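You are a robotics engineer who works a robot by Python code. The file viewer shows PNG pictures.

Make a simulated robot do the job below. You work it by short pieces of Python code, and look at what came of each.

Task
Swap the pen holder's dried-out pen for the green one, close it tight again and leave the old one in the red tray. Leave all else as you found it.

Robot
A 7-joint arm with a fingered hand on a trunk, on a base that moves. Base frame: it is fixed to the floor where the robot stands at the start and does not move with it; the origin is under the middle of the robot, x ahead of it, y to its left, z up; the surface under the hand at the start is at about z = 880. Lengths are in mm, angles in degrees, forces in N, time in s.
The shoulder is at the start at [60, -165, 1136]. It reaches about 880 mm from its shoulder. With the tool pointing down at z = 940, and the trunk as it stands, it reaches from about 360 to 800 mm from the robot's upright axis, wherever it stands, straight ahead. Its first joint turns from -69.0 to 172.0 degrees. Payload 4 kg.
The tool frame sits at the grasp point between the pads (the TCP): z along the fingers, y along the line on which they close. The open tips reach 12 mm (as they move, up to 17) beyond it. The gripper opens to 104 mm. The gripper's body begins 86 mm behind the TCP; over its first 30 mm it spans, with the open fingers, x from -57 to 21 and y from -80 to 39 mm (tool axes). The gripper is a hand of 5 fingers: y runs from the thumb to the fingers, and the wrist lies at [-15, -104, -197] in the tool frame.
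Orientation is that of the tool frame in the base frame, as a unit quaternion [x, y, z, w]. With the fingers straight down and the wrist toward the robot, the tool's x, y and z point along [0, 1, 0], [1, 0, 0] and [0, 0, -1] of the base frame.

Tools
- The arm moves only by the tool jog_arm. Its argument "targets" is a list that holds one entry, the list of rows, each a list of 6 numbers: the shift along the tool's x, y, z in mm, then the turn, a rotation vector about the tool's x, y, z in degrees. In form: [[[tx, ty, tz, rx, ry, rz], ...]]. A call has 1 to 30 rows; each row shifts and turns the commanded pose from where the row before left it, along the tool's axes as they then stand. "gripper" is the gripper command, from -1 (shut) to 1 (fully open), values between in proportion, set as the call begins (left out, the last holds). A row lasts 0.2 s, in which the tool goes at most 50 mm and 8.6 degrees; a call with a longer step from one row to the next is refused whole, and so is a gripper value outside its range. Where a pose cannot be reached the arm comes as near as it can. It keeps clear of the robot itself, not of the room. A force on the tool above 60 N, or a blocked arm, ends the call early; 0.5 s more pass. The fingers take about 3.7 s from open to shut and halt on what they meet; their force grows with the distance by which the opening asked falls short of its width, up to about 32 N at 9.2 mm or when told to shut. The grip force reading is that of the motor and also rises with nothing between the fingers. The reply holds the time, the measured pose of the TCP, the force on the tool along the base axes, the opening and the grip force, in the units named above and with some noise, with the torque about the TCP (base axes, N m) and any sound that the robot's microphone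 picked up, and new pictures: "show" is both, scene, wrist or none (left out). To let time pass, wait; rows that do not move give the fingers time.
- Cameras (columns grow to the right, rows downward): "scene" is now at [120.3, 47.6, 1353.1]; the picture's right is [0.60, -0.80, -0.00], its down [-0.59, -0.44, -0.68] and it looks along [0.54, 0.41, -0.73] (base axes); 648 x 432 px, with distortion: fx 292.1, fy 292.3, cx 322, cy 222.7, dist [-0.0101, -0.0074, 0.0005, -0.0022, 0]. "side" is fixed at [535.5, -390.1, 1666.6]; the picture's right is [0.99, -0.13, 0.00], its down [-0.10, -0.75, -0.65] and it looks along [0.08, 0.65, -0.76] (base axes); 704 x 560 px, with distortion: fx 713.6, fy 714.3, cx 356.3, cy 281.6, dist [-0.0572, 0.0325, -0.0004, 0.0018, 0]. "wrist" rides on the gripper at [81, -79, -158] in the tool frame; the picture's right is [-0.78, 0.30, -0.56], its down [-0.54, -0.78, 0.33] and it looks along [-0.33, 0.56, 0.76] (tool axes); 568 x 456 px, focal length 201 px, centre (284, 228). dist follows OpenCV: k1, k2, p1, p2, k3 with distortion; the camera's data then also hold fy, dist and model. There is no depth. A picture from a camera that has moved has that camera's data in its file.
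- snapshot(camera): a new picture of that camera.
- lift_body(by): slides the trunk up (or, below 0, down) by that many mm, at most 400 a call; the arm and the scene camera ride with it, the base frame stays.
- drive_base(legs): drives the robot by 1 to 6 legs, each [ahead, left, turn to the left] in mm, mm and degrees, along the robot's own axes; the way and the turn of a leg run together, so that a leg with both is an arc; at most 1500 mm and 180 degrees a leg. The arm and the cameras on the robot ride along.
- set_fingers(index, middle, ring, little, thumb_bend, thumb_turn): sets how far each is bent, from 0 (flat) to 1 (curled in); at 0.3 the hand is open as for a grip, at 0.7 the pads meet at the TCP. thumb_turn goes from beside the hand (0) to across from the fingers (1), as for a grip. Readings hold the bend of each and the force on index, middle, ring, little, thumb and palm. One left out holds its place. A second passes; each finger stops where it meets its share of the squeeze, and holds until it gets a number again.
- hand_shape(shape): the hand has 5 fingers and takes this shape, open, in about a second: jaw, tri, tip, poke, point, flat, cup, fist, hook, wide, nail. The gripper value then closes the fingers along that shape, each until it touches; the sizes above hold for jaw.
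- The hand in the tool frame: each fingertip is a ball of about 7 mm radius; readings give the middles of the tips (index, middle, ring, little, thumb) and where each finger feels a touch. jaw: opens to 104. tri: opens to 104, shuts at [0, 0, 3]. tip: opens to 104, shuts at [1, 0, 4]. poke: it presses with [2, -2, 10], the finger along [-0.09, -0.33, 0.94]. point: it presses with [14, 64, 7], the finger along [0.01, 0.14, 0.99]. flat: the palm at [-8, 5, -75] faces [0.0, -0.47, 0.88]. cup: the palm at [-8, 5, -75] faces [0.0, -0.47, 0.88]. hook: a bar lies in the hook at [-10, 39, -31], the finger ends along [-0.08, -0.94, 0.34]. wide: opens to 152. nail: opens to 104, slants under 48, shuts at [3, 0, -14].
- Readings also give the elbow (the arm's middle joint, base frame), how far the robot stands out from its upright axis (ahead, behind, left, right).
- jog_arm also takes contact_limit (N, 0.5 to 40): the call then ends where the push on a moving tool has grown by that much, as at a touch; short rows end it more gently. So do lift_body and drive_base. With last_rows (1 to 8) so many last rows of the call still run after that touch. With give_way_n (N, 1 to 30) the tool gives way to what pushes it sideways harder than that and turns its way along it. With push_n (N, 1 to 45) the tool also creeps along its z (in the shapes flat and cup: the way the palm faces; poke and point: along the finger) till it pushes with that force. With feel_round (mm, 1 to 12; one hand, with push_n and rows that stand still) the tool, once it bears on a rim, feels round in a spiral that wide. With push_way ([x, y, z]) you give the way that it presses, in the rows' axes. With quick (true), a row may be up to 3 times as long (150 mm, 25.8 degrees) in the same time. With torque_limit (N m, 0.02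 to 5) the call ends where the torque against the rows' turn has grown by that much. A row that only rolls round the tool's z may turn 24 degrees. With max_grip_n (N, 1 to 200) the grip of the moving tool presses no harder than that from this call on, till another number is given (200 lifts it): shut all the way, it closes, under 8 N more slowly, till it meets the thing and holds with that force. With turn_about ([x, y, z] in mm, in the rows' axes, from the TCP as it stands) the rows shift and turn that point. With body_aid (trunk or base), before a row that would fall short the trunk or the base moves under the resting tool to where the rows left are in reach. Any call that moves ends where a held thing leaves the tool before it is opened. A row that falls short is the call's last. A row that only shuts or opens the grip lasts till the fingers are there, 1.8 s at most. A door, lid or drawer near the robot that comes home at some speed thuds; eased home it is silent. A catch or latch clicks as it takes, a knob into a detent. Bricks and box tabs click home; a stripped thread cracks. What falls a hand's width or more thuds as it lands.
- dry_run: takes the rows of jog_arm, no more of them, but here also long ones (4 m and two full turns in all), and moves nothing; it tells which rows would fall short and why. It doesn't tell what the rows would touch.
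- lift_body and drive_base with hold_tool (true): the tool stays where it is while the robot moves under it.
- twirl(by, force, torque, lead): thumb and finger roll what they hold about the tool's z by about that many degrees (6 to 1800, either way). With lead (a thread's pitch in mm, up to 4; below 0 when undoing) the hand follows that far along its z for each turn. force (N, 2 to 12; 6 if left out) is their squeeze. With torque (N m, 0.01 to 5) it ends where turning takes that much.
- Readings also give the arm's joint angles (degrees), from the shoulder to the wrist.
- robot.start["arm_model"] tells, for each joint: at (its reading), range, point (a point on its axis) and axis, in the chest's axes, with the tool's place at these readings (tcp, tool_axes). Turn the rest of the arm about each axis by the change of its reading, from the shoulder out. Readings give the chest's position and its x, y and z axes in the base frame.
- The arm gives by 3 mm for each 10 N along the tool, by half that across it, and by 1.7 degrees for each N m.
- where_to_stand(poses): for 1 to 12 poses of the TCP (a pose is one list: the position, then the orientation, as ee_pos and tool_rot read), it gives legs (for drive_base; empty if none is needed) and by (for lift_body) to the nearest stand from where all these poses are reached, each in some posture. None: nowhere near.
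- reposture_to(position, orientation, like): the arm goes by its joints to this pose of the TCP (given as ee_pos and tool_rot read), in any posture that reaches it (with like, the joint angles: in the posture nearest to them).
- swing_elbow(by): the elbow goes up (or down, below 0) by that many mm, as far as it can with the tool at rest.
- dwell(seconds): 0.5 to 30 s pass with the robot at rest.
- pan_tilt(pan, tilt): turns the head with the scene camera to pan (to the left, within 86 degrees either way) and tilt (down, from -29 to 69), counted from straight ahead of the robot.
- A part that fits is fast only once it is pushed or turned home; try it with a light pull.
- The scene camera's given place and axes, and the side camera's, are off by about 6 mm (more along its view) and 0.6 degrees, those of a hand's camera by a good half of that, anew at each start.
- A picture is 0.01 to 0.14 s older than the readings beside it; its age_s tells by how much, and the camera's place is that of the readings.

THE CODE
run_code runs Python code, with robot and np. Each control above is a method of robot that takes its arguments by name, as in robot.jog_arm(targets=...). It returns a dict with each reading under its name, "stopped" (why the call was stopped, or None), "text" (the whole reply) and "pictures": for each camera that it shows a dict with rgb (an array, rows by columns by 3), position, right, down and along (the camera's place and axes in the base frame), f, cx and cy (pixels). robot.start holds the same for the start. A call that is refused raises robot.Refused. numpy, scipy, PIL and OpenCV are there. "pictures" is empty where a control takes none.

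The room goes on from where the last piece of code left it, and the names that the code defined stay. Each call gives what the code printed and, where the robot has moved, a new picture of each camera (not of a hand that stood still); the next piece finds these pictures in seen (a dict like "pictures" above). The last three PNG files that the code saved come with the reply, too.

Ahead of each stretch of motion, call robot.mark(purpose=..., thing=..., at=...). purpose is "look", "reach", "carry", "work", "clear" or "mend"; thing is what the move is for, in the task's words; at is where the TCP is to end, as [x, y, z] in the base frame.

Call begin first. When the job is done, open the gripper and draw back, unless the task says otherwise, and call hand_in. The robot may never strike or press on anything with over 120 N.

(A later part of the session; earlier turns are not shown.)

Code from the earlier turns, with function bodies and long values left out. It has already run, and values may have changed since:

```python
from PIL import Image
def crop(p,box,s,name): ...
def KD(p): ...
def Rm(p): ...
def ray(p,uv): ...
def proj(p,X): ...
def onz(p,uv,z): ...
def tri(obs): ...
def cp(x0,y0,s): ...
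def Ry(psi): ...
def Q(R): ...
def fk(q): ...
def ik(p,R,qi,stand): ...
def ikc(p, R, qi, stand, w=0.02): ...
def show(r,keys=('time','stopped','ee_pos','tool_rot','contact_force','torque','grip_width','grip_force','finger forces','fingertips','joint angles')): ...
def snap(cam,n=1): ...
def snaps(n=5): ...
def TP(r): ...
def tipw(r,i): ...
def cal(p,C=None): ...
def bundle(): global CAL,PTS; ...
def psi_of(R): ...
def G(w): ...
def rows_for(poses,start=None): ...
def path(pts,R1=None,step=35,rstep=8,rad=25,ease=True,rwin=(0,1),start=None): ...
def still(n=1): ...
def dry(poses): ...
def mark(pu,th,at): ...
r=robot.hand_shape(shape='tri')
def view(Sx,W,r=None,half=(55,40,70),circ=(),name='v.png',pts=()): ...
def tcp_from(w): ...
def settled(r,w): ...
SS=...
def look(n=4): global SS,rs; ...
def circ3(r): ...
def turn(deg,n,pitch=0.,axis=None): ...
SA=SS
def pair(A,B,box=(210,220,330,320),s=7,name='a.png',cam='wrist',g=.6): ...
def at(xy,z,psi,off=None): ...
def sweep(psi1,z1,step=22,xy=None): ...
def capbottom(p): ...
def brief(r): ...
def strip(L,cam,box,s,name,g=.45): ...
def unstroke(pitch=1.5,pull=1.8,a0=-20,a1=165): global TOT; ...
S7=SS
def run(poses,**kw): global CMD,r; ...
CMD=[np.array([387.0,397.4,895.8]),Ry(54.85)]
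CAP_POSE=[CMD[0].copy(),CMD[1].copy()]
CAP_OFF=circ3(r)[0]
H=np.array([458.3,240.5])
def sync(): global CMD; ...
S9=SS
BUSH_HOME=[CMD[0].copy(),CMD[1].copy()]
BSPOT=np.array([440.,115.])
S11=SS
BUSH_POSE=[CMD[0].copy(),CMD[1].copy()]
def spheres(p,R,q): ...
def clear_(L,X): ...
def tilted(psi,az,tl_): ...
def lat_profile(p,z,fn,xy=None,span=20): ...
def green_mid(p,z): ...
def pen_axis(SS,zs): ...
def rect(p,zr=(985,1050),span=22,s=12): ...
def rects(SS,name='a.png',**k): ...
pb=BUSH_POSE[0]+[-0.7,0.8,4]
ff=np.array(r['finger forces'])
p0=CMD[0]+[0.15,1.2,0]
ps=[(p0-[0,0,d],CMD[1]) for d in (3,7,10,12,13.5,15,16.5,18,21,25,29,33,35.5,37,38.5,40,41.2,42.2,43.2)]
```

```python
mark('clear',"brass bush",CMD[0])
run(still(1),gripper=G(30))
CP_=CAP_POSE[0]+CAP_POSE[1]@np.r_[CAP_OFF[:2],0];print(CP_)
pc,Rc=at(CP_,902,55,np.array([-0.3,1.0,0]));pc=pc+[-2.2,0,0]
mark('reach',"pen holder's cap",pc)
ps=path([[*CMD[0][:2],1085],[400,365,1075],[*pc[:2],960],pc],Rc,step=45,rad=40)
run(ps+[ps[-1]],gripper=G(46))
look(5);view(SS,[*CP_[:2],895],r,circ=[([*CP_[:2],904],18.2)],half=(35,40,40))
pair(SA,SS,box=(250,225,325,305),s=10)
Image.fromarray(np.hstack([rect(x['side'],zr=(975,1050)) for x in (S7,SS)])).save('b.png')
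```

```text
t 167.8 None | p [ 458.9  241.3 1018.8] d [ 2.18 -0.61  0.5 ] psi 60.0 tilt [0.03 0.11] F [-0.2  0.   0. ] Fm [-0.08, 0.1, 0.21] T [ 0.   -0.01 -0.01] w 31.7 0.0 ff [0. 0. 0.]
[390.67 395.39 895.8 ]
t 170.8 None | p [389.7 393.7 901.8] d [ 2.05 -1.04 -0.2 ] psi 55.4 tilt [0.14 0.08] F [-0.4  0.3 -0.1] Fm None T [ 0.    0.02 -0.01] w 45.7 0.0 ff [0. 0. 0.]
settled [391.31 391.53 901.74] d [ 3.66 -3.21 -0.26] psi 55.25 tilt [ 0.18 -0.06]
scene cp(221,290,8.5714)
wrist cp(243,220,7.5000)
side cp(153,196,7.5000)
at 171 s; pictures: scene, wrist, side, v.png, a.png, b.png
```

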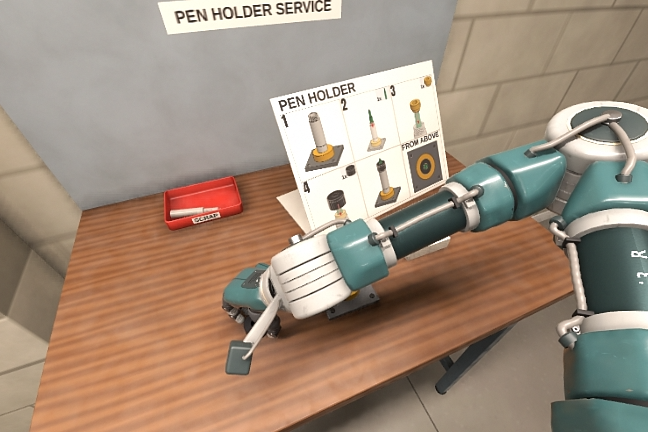

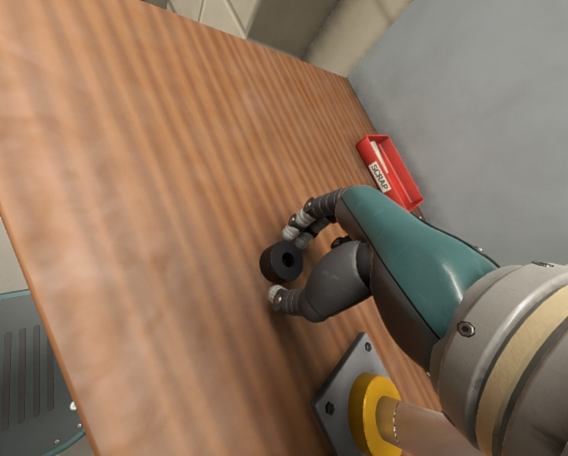

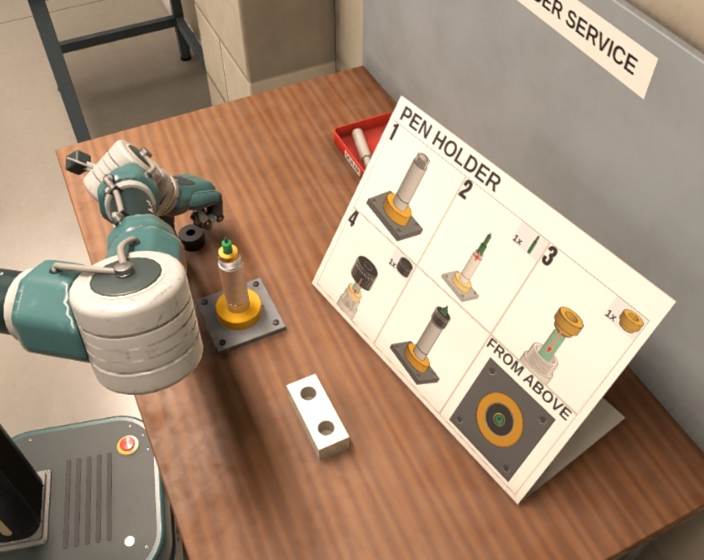

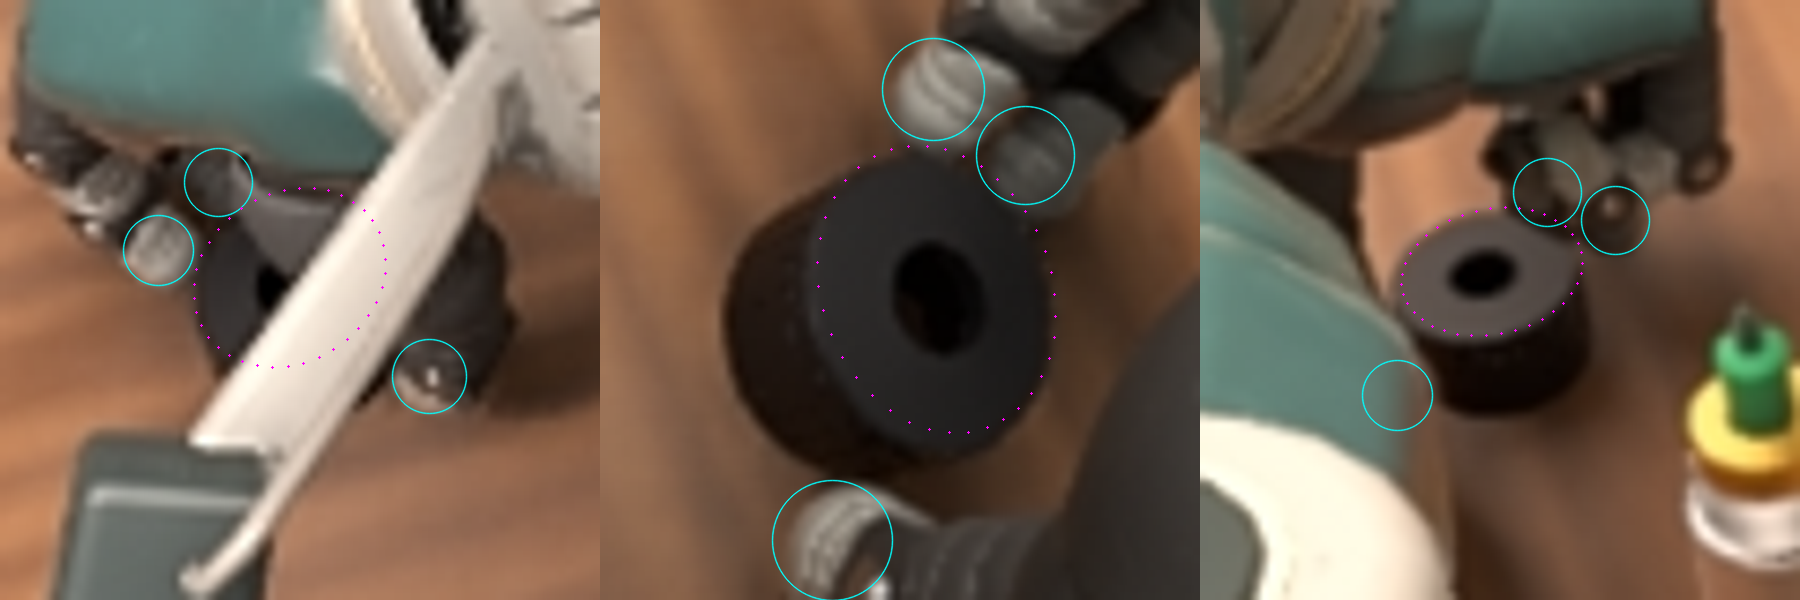

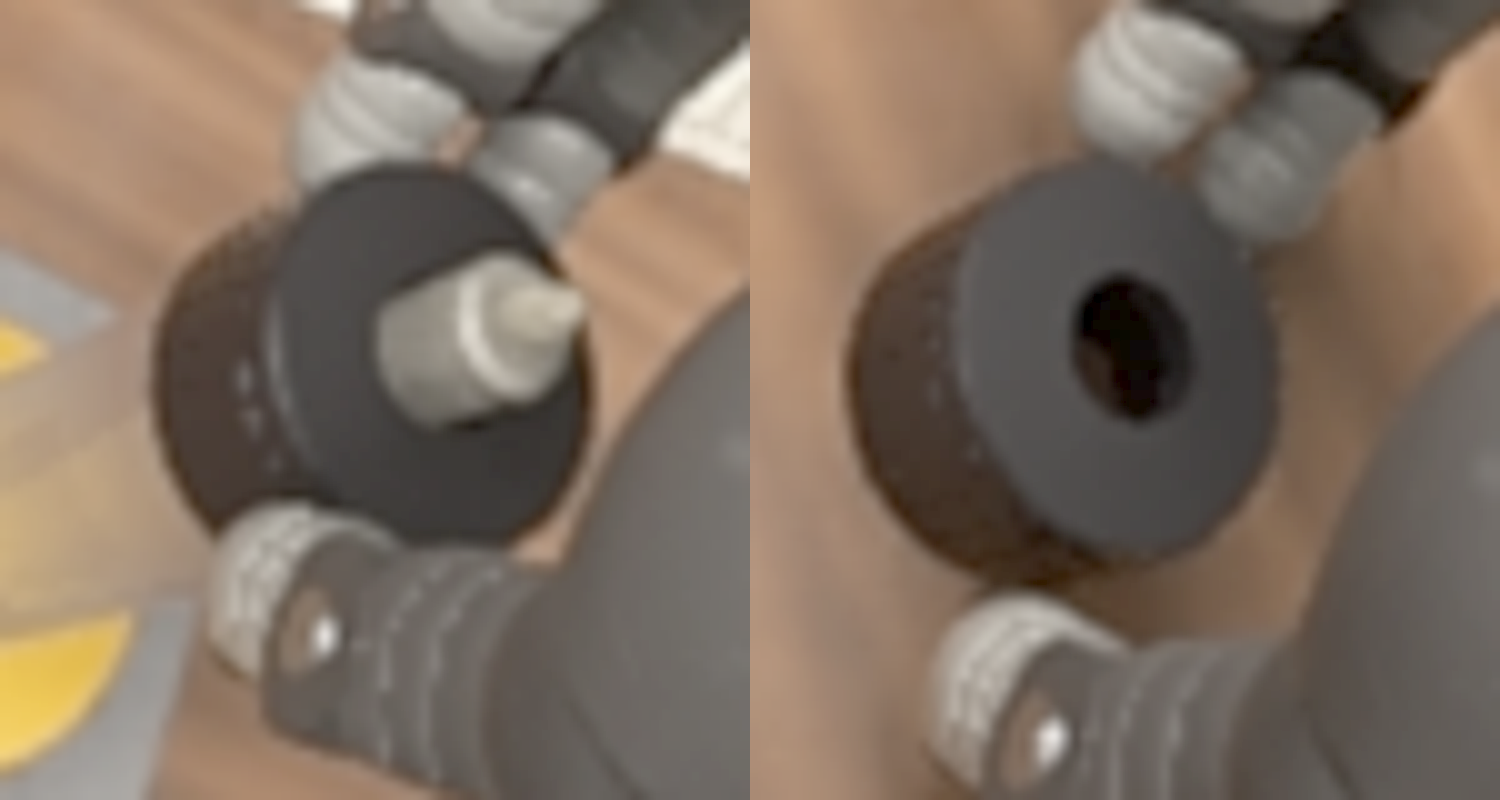

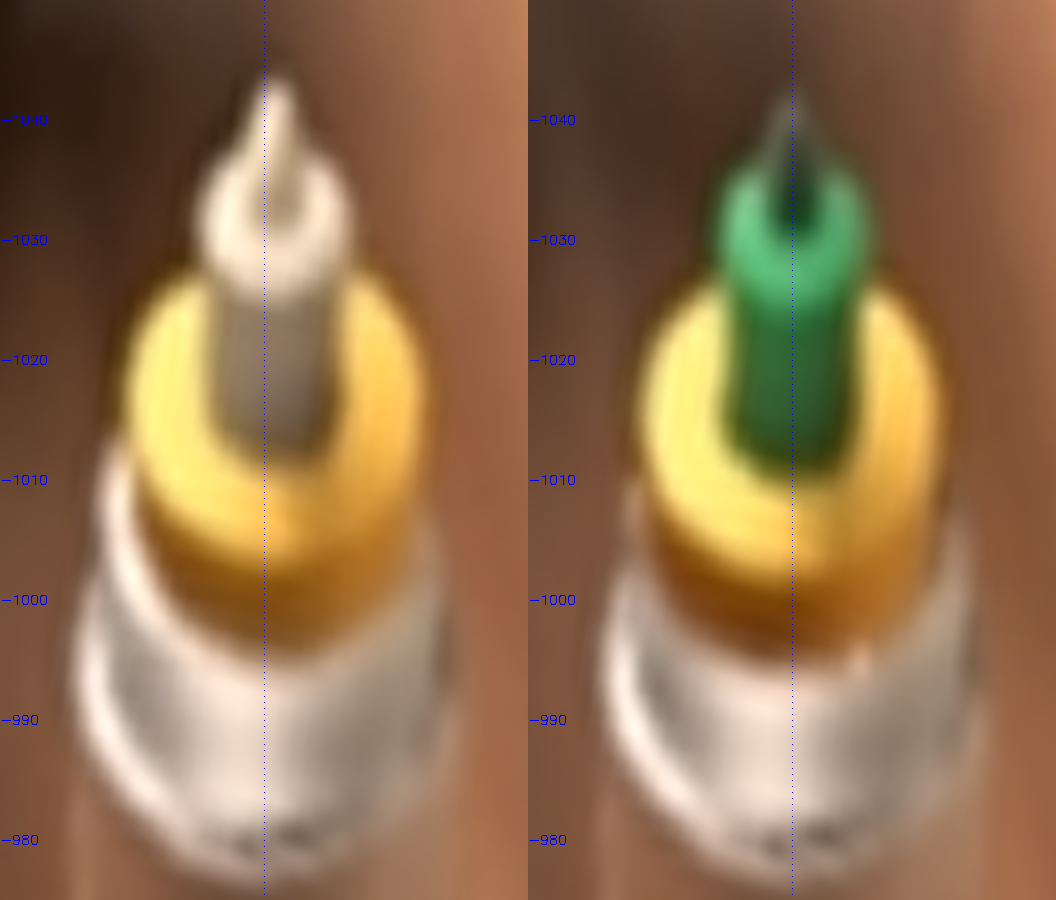

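```python
S18=SS
run(path([CMD[0]+[-1.2,1.7,-5.6]],step=4),gripper=G(38))
run(still(2),gripper=-1,max_grip_n=16);print(circ3(r),r.get('touch'))
ff=np.array(r['finger forces'])
if ff[4]>3 and min(ff[:2])>1:
    cc=circ3(r)[0];ph=np.r_[H,0]-Ry(60)@np.r_[cc[:2],0]+[-1.9,1.1,0]
    mark('carry',"pen holder's cap",[*ph[:2],1019])
    ps=path([CMD[0]+[0,0,8]],step=8)
    ps+=path([[*CMD[0][:2],980],[400,365,1085],[*ph[:2],1090],[*ph[:2],1055]],Ry(60),step=42,rad=40,start=ps[-1])
    run(ps+[ps[-1]]);print(circ3(r),r.get('touch'))
look(6);view(SS,[*H,1045],r,circ=[([*H,1007.5],13.5),([*H,1062],18.2),([*H,1040.5],18.2)],half=(35,40,40))
rects(SS,zr=(990,1090),span=26,s=10)
```

```text
t 171.6 None | p [388.6 394.7 895.7] d [ 2.15 -1.74 -0.7 ] psi 55.4 tilt [0.14 0.08] F [-0.5 -0.6  0.4] Fm None T [-0.02  0.01  0.01] w 39.4 0.1 ff [0.  0.1 0.1]
t 172.9 None | p [387.5 395.9 895.5] d [ 1.05 -0.54 -0.9 ] psi 55.4 tilt [0.14 0.08] F [0.4 0.4 0.8] Fm [-0.1, 0.11, -0.15] T [ 0.01 -0.04  0.02] w 31.5 12.7 ff [4.  4.8 8.8]
(array([-0.83,  1.12,  3.47]), np.float64(23.94518775346341)) [[6.1, 17.9, 4.4], [-8.4, 18.6, 4.8], None, None, [0.1, -16.5, 3.4]]
t 176.4 None | p [ 456.1  240.9 1055.7] d [ 0.97 -0.14  0.7 ] psi 60.1 tilt [-0.03 -0.11] F [-0.1 -1.  -0.4] Fm None T [0.03 0.   0.  ] w 28.9 15.8 ff [ 6.7  7.7 14.6]
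(array([-3.59,  0.43,  3.83]), np.float64(23.551647313440487)) [[6.3, 16.4, 4.3], [-8.5, 18.7, 5.0], None, None, [0.2, -17.3, 2.5]]
settled [ 456.83  240.16 1055.71] d [ 1.7  -0.88  0.71] psi 60.00 tilt [-0.1  0. ]
scene cp(313,194,8.5714)
wrist cp(244,224,7.5000)
side cp(185,195,7.5000)
at 176 s; pictures: scene, wrist, side, v.png, a.png
```

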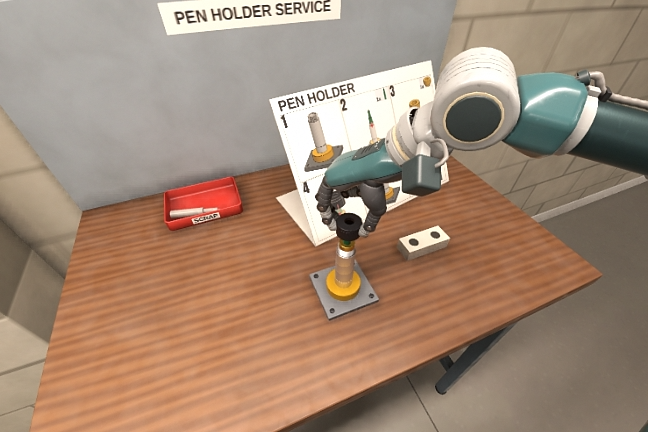

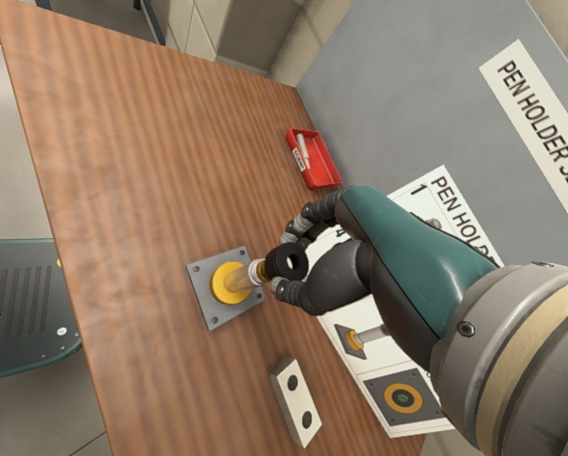

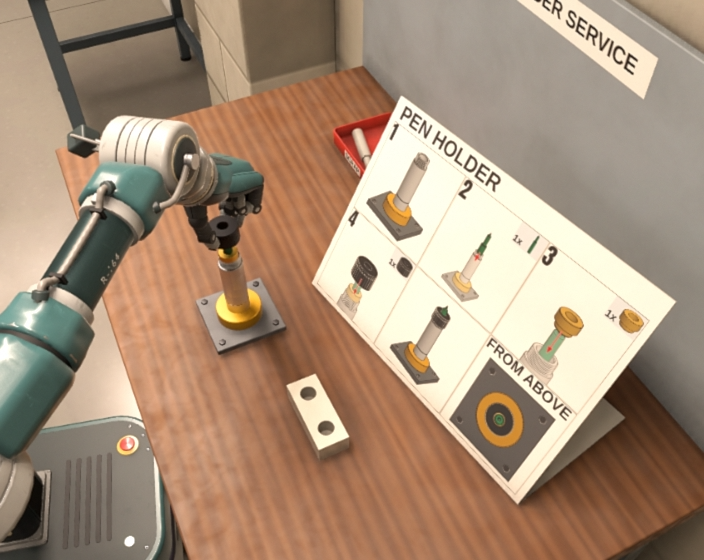

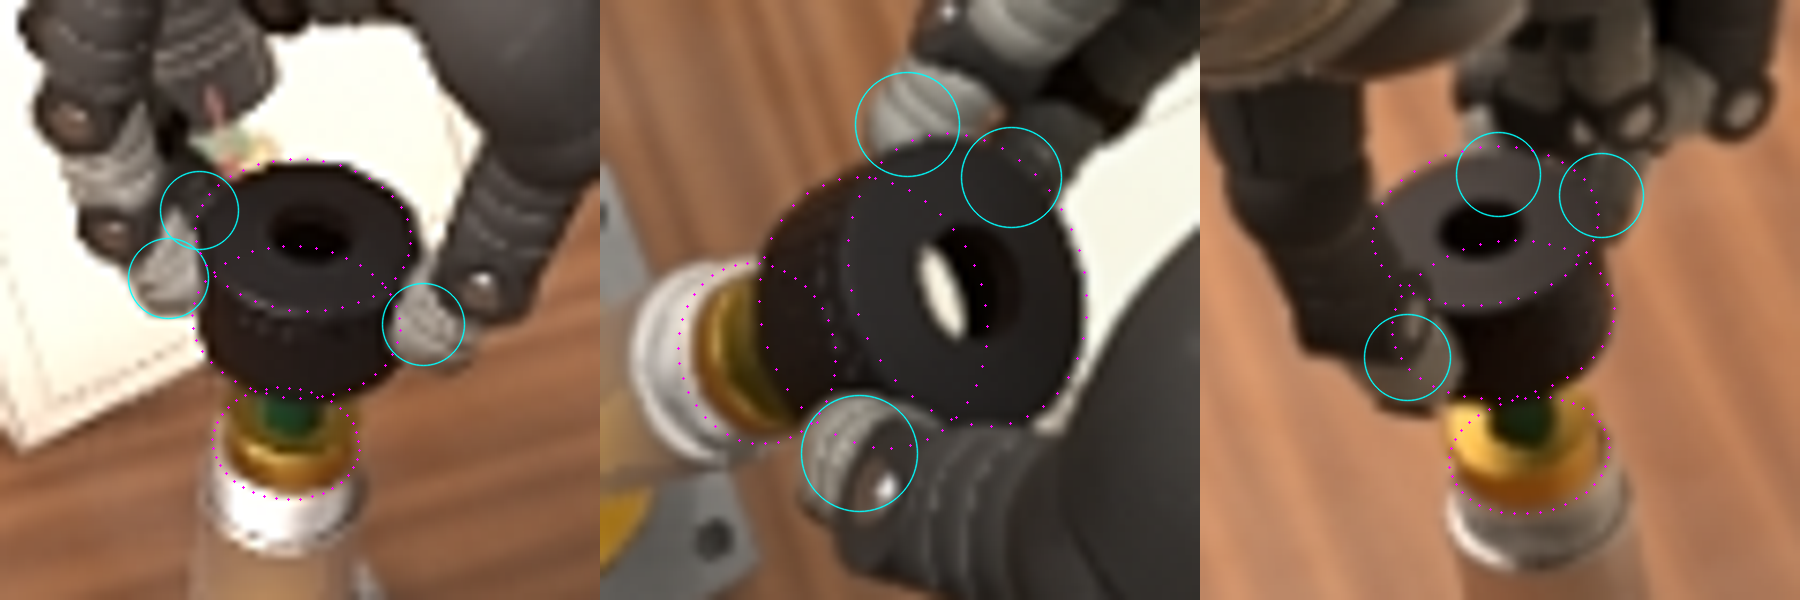

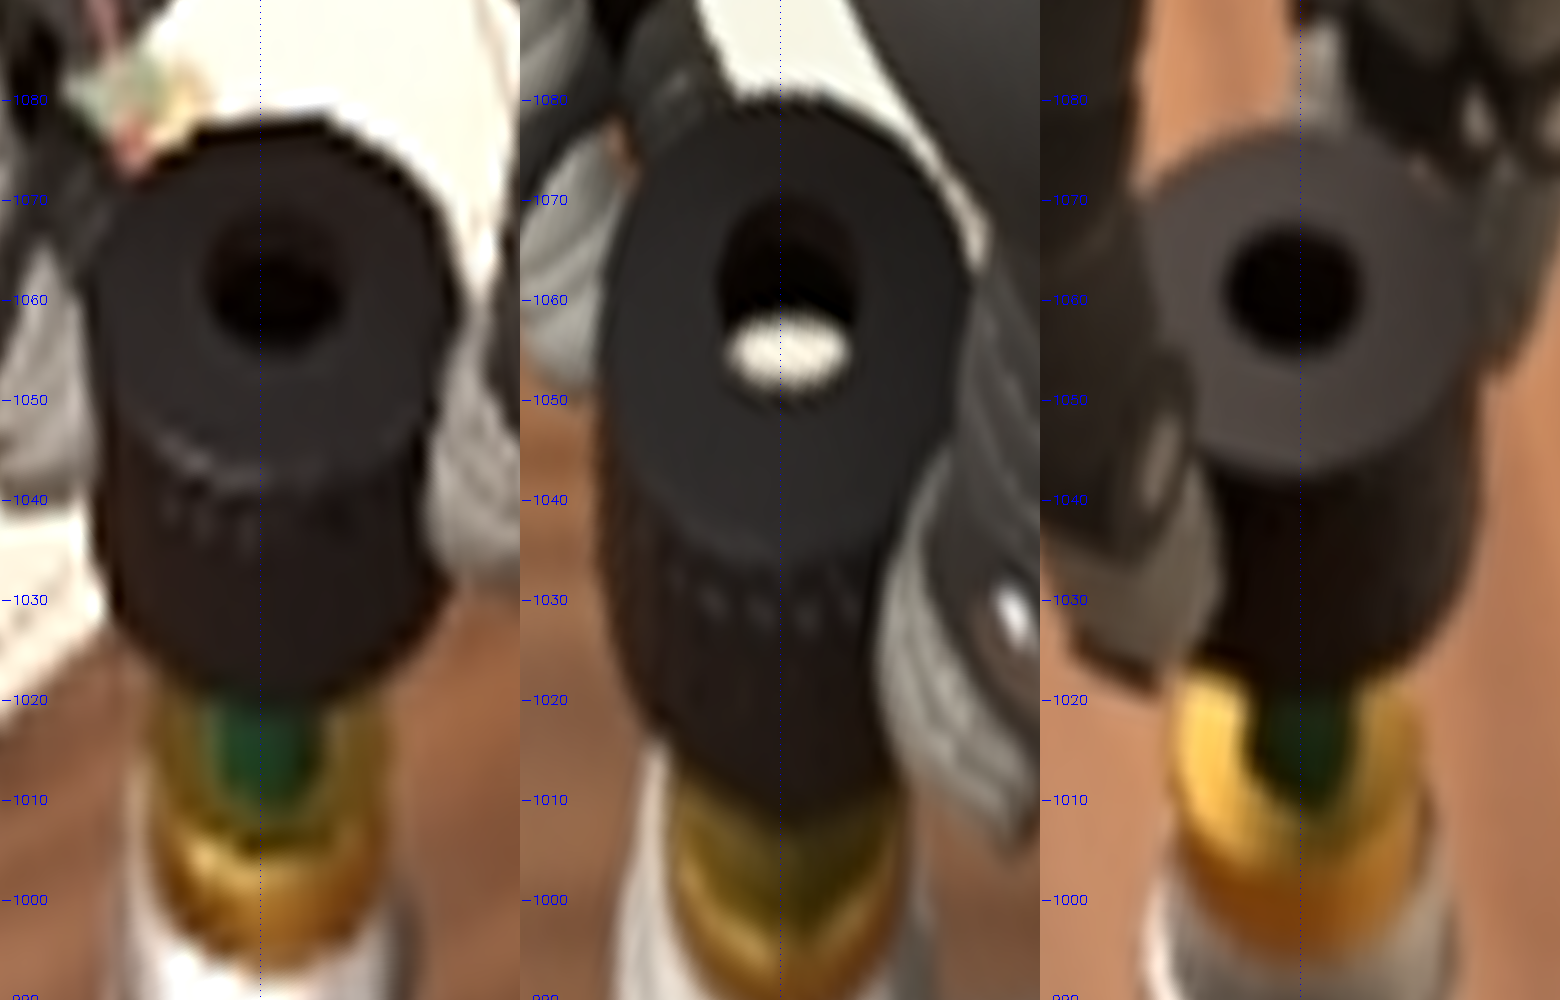

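```python
S19=SS
p0=CMD[0]+[0.9,0.5,0]
ps=[(p0-[0,0,d],CMD[1]) for d in (3,8,13,18,21.5,24,26,28,30,31.5,33,34.2,35.2,36.2,37.2,38)]
run(ps,contact_limit=3);print(circ3(r),r.get('touch'))
look(6);view(SS,[*H,1015],r,circ=[([*H,1026.2],18.2),([*H,1004.7],18.2)],half=(35,40,40))
rects(SS,zr=(965,1055),span=26,s=10)
```

```text
t 180.0 stopped in row 16: the force on the tool changed by as much as was asked; the commanded pose now lies on the row's line, as far along as the tool got | p [ 456.1  241.  1019.3] d [ 0.07 -0.54  0.  ] psi 60.1 tilt [0. 0.] F [-1.2  0.3  2.1] Fm None T [0.03 0.   0.05] w 28.9 16.0 ff [ 6.9  7.9 15.3]
   > stopped in row 16: the force on the tool changed by as much as was asked; the commanded pose now lies on the row's line, as far along as the tool got
(array([-2.2 ,  0.73,  3.87]), np.float64(23.659232074783798)) [[5.7, 17.3, 3.9], [-9.1, 18.0, 3.7], None, None, [-0.1, -17.3, 3.0]]
settled [ 456.37  241.08 1020.13] d [ 0.34 -0.47  0.83] psi 60.01 tilt [-0.01 -0.11]
scene cp(312,207,8.5714)
wrist cp(247,224,7.5000)
side cp(188,212,7.5000)
at 180 s; pictures: scene, wrist, side, v.png, a.png
```

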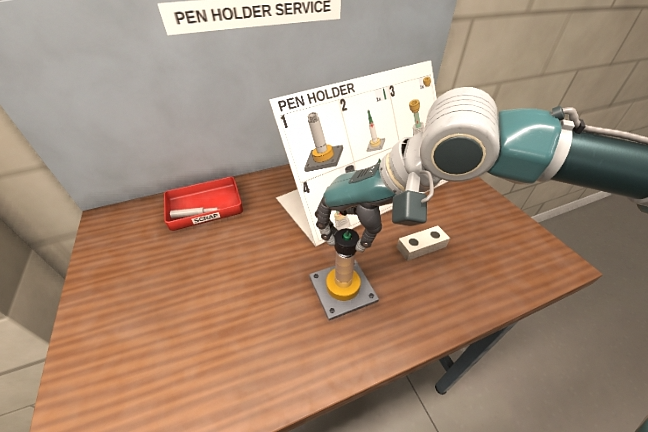

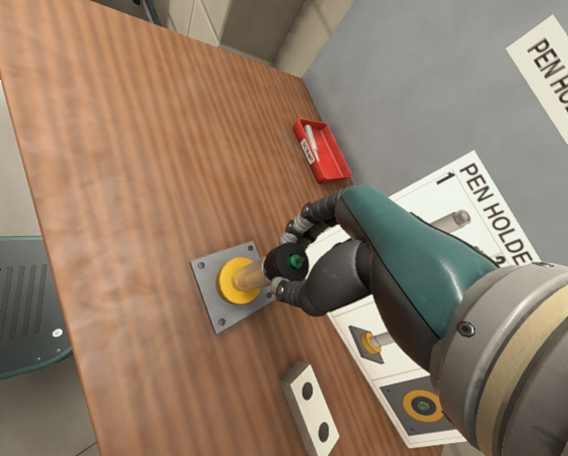

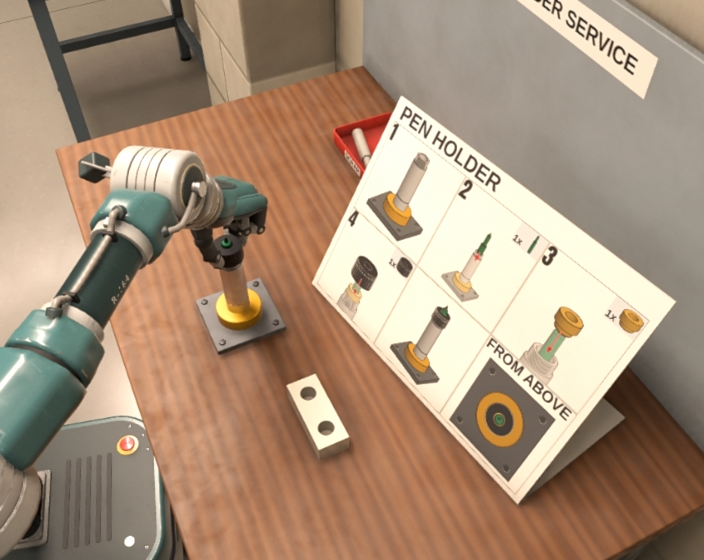

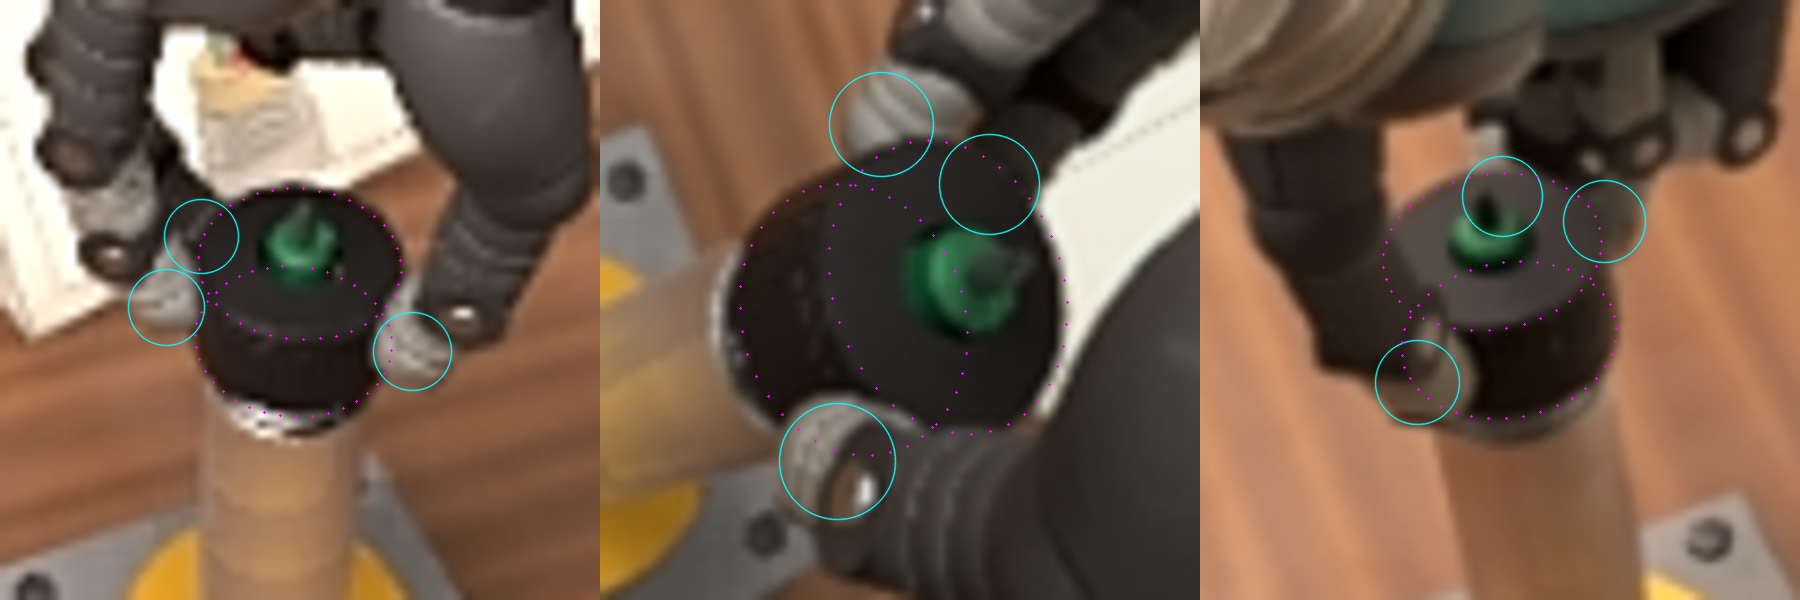

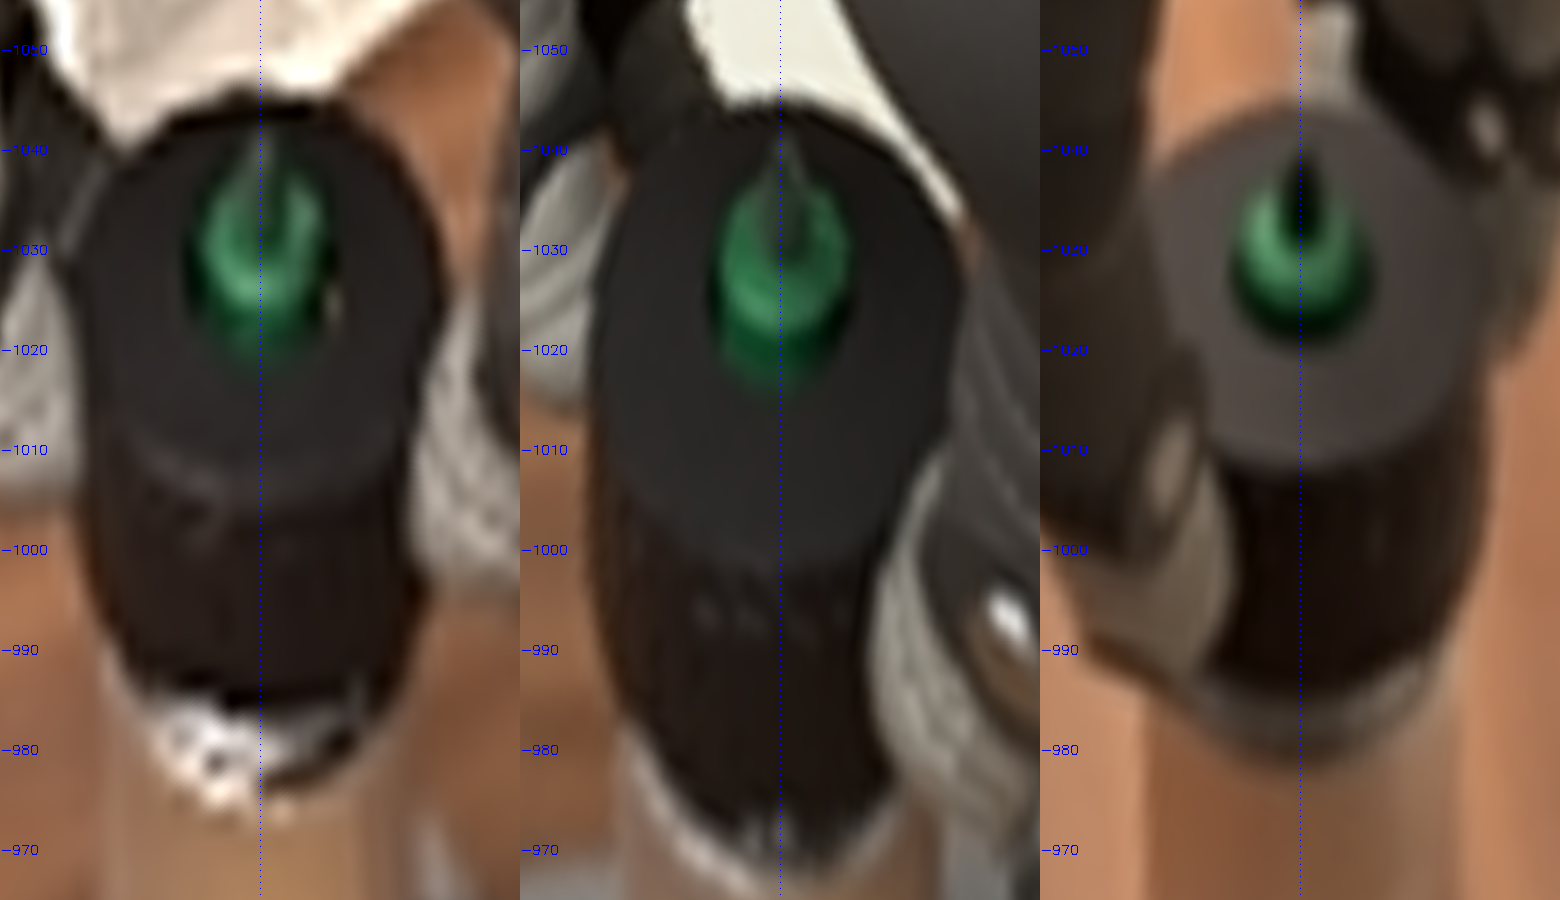

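```python
S20=SS
HC=np.array([458.1,241.0]);OFF=np.array([-1.2,0.8,0])
ps=turn(-80,10,1.5+2.5,axis=HC)
mark('work',"pen holder's cap",ps[-1][0])
run(ps+[ps[-1]]*2,torque_limit=0.15);print(circ3(r));IN=80
def instroke(a0=165,a1=-20,push=0.9,step=20,tl=0.15,grip=16):
    global IN
    z0=1019.8-1.5*IN/360
    mark('reach',"pen holder's cap",[*HC,z0])
    run(still(1),gripper=G(40))
    run(sweep(a0,z0,xy=HC))
    if r['stopped']: return
    run(still(1),gripper=-1,max_grip_n=grip);print(circ3(r))
    z1=z0-1.5*(a0-a1)/360-push
    mark('work',"pen holder's cap",[*HC,z1])
    ps=sweep(a1,z1,step,xy=HC);run(ps+[ps[-1]]*2,torque_limit=tl);print(circ3(r));IN+=a0-psi_of(CMD[1]);print('IN',IN)
if not r['stopped']: instroke(step=16)
look(5);pair(S20,SS,box=(250,225,325,305),s=10);rects(SS,'b.png',zr=(965,1055),span=26,s=10)
```

```text
t 182.5 None | p [ 459.2  242.1 1018.6] d [ 0.92 -1.04  0.19] psi -20.2 tilt [ 0.48 -0.09] F [-2.6  2.  -0.5] Fm [-3.49, 0.7, 0.01] T [0.02 0.06 0.02] w 29.7 15.5 ff [ 6.4  7.  16.2]
(array([-3.24, -0.05,  3.33]), np.float64(22.855417421399913))
t 184.0 None | p [ 459.5  243.2 1017.8] d [ 1.22  0.06 -0.61] psi -20.0 tilt [ 0.07 -0.09] F [-0.2 -0.9 -0.4] Fm [-0.63, 0.73, 0.39] T [0.01 0.   0.01] w 39.8 0.1 ff [0.1 0.  0. ]
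t 187.1 None | p [ 460.   240.  1018.4] d [ 1.44  0.37 -1.07] psi 165.0 tilt [0. 0.] F [ 0.2 -0.8 -0.1] Fm None T [0.02 0.   0.03] w 39.6 0.0 ff [0.  0.1 0.1]
t 188.3 None | p [ 460.   237.9 1018.7] d [ 1.44 -1.73 -0.77] psi 165.0 tilt [0. 0.] F [-1.7  0.   0.4] Fm [-1.04, 0.21, 0.01] T [0.   0.03 0.06] w 30.0 16.1 ff [ 7.8  8.1 14.4]
(array([-2.07,  2.06,  3.7 ]), np.float64(22.643082733066933))
t 191.6 None | p [ 457.7  242.7 1018.1] d [-0.06  0.3   0.3 ] psi -19.6 tilt [0.31 0.36] F [-2.5  0.7 -0.4] Fm [-3.03, 1.35, 0.67] T [ 0.03  0.05 -0.01] w 28.5 15.5 ff [ 6.3  7.1 16.3]
(array([-3.64,  1.17,  3.87]), np.float64(23.338615329160685))
IN 265.0
settled [ 458.29  242.23 1019.09] d [ 0.53 -0.17  1.3 ] psi -19.79 tilt [0.21 0.32]
at 192 s; pictures: scene, wrist, side, a.png, b.png
```

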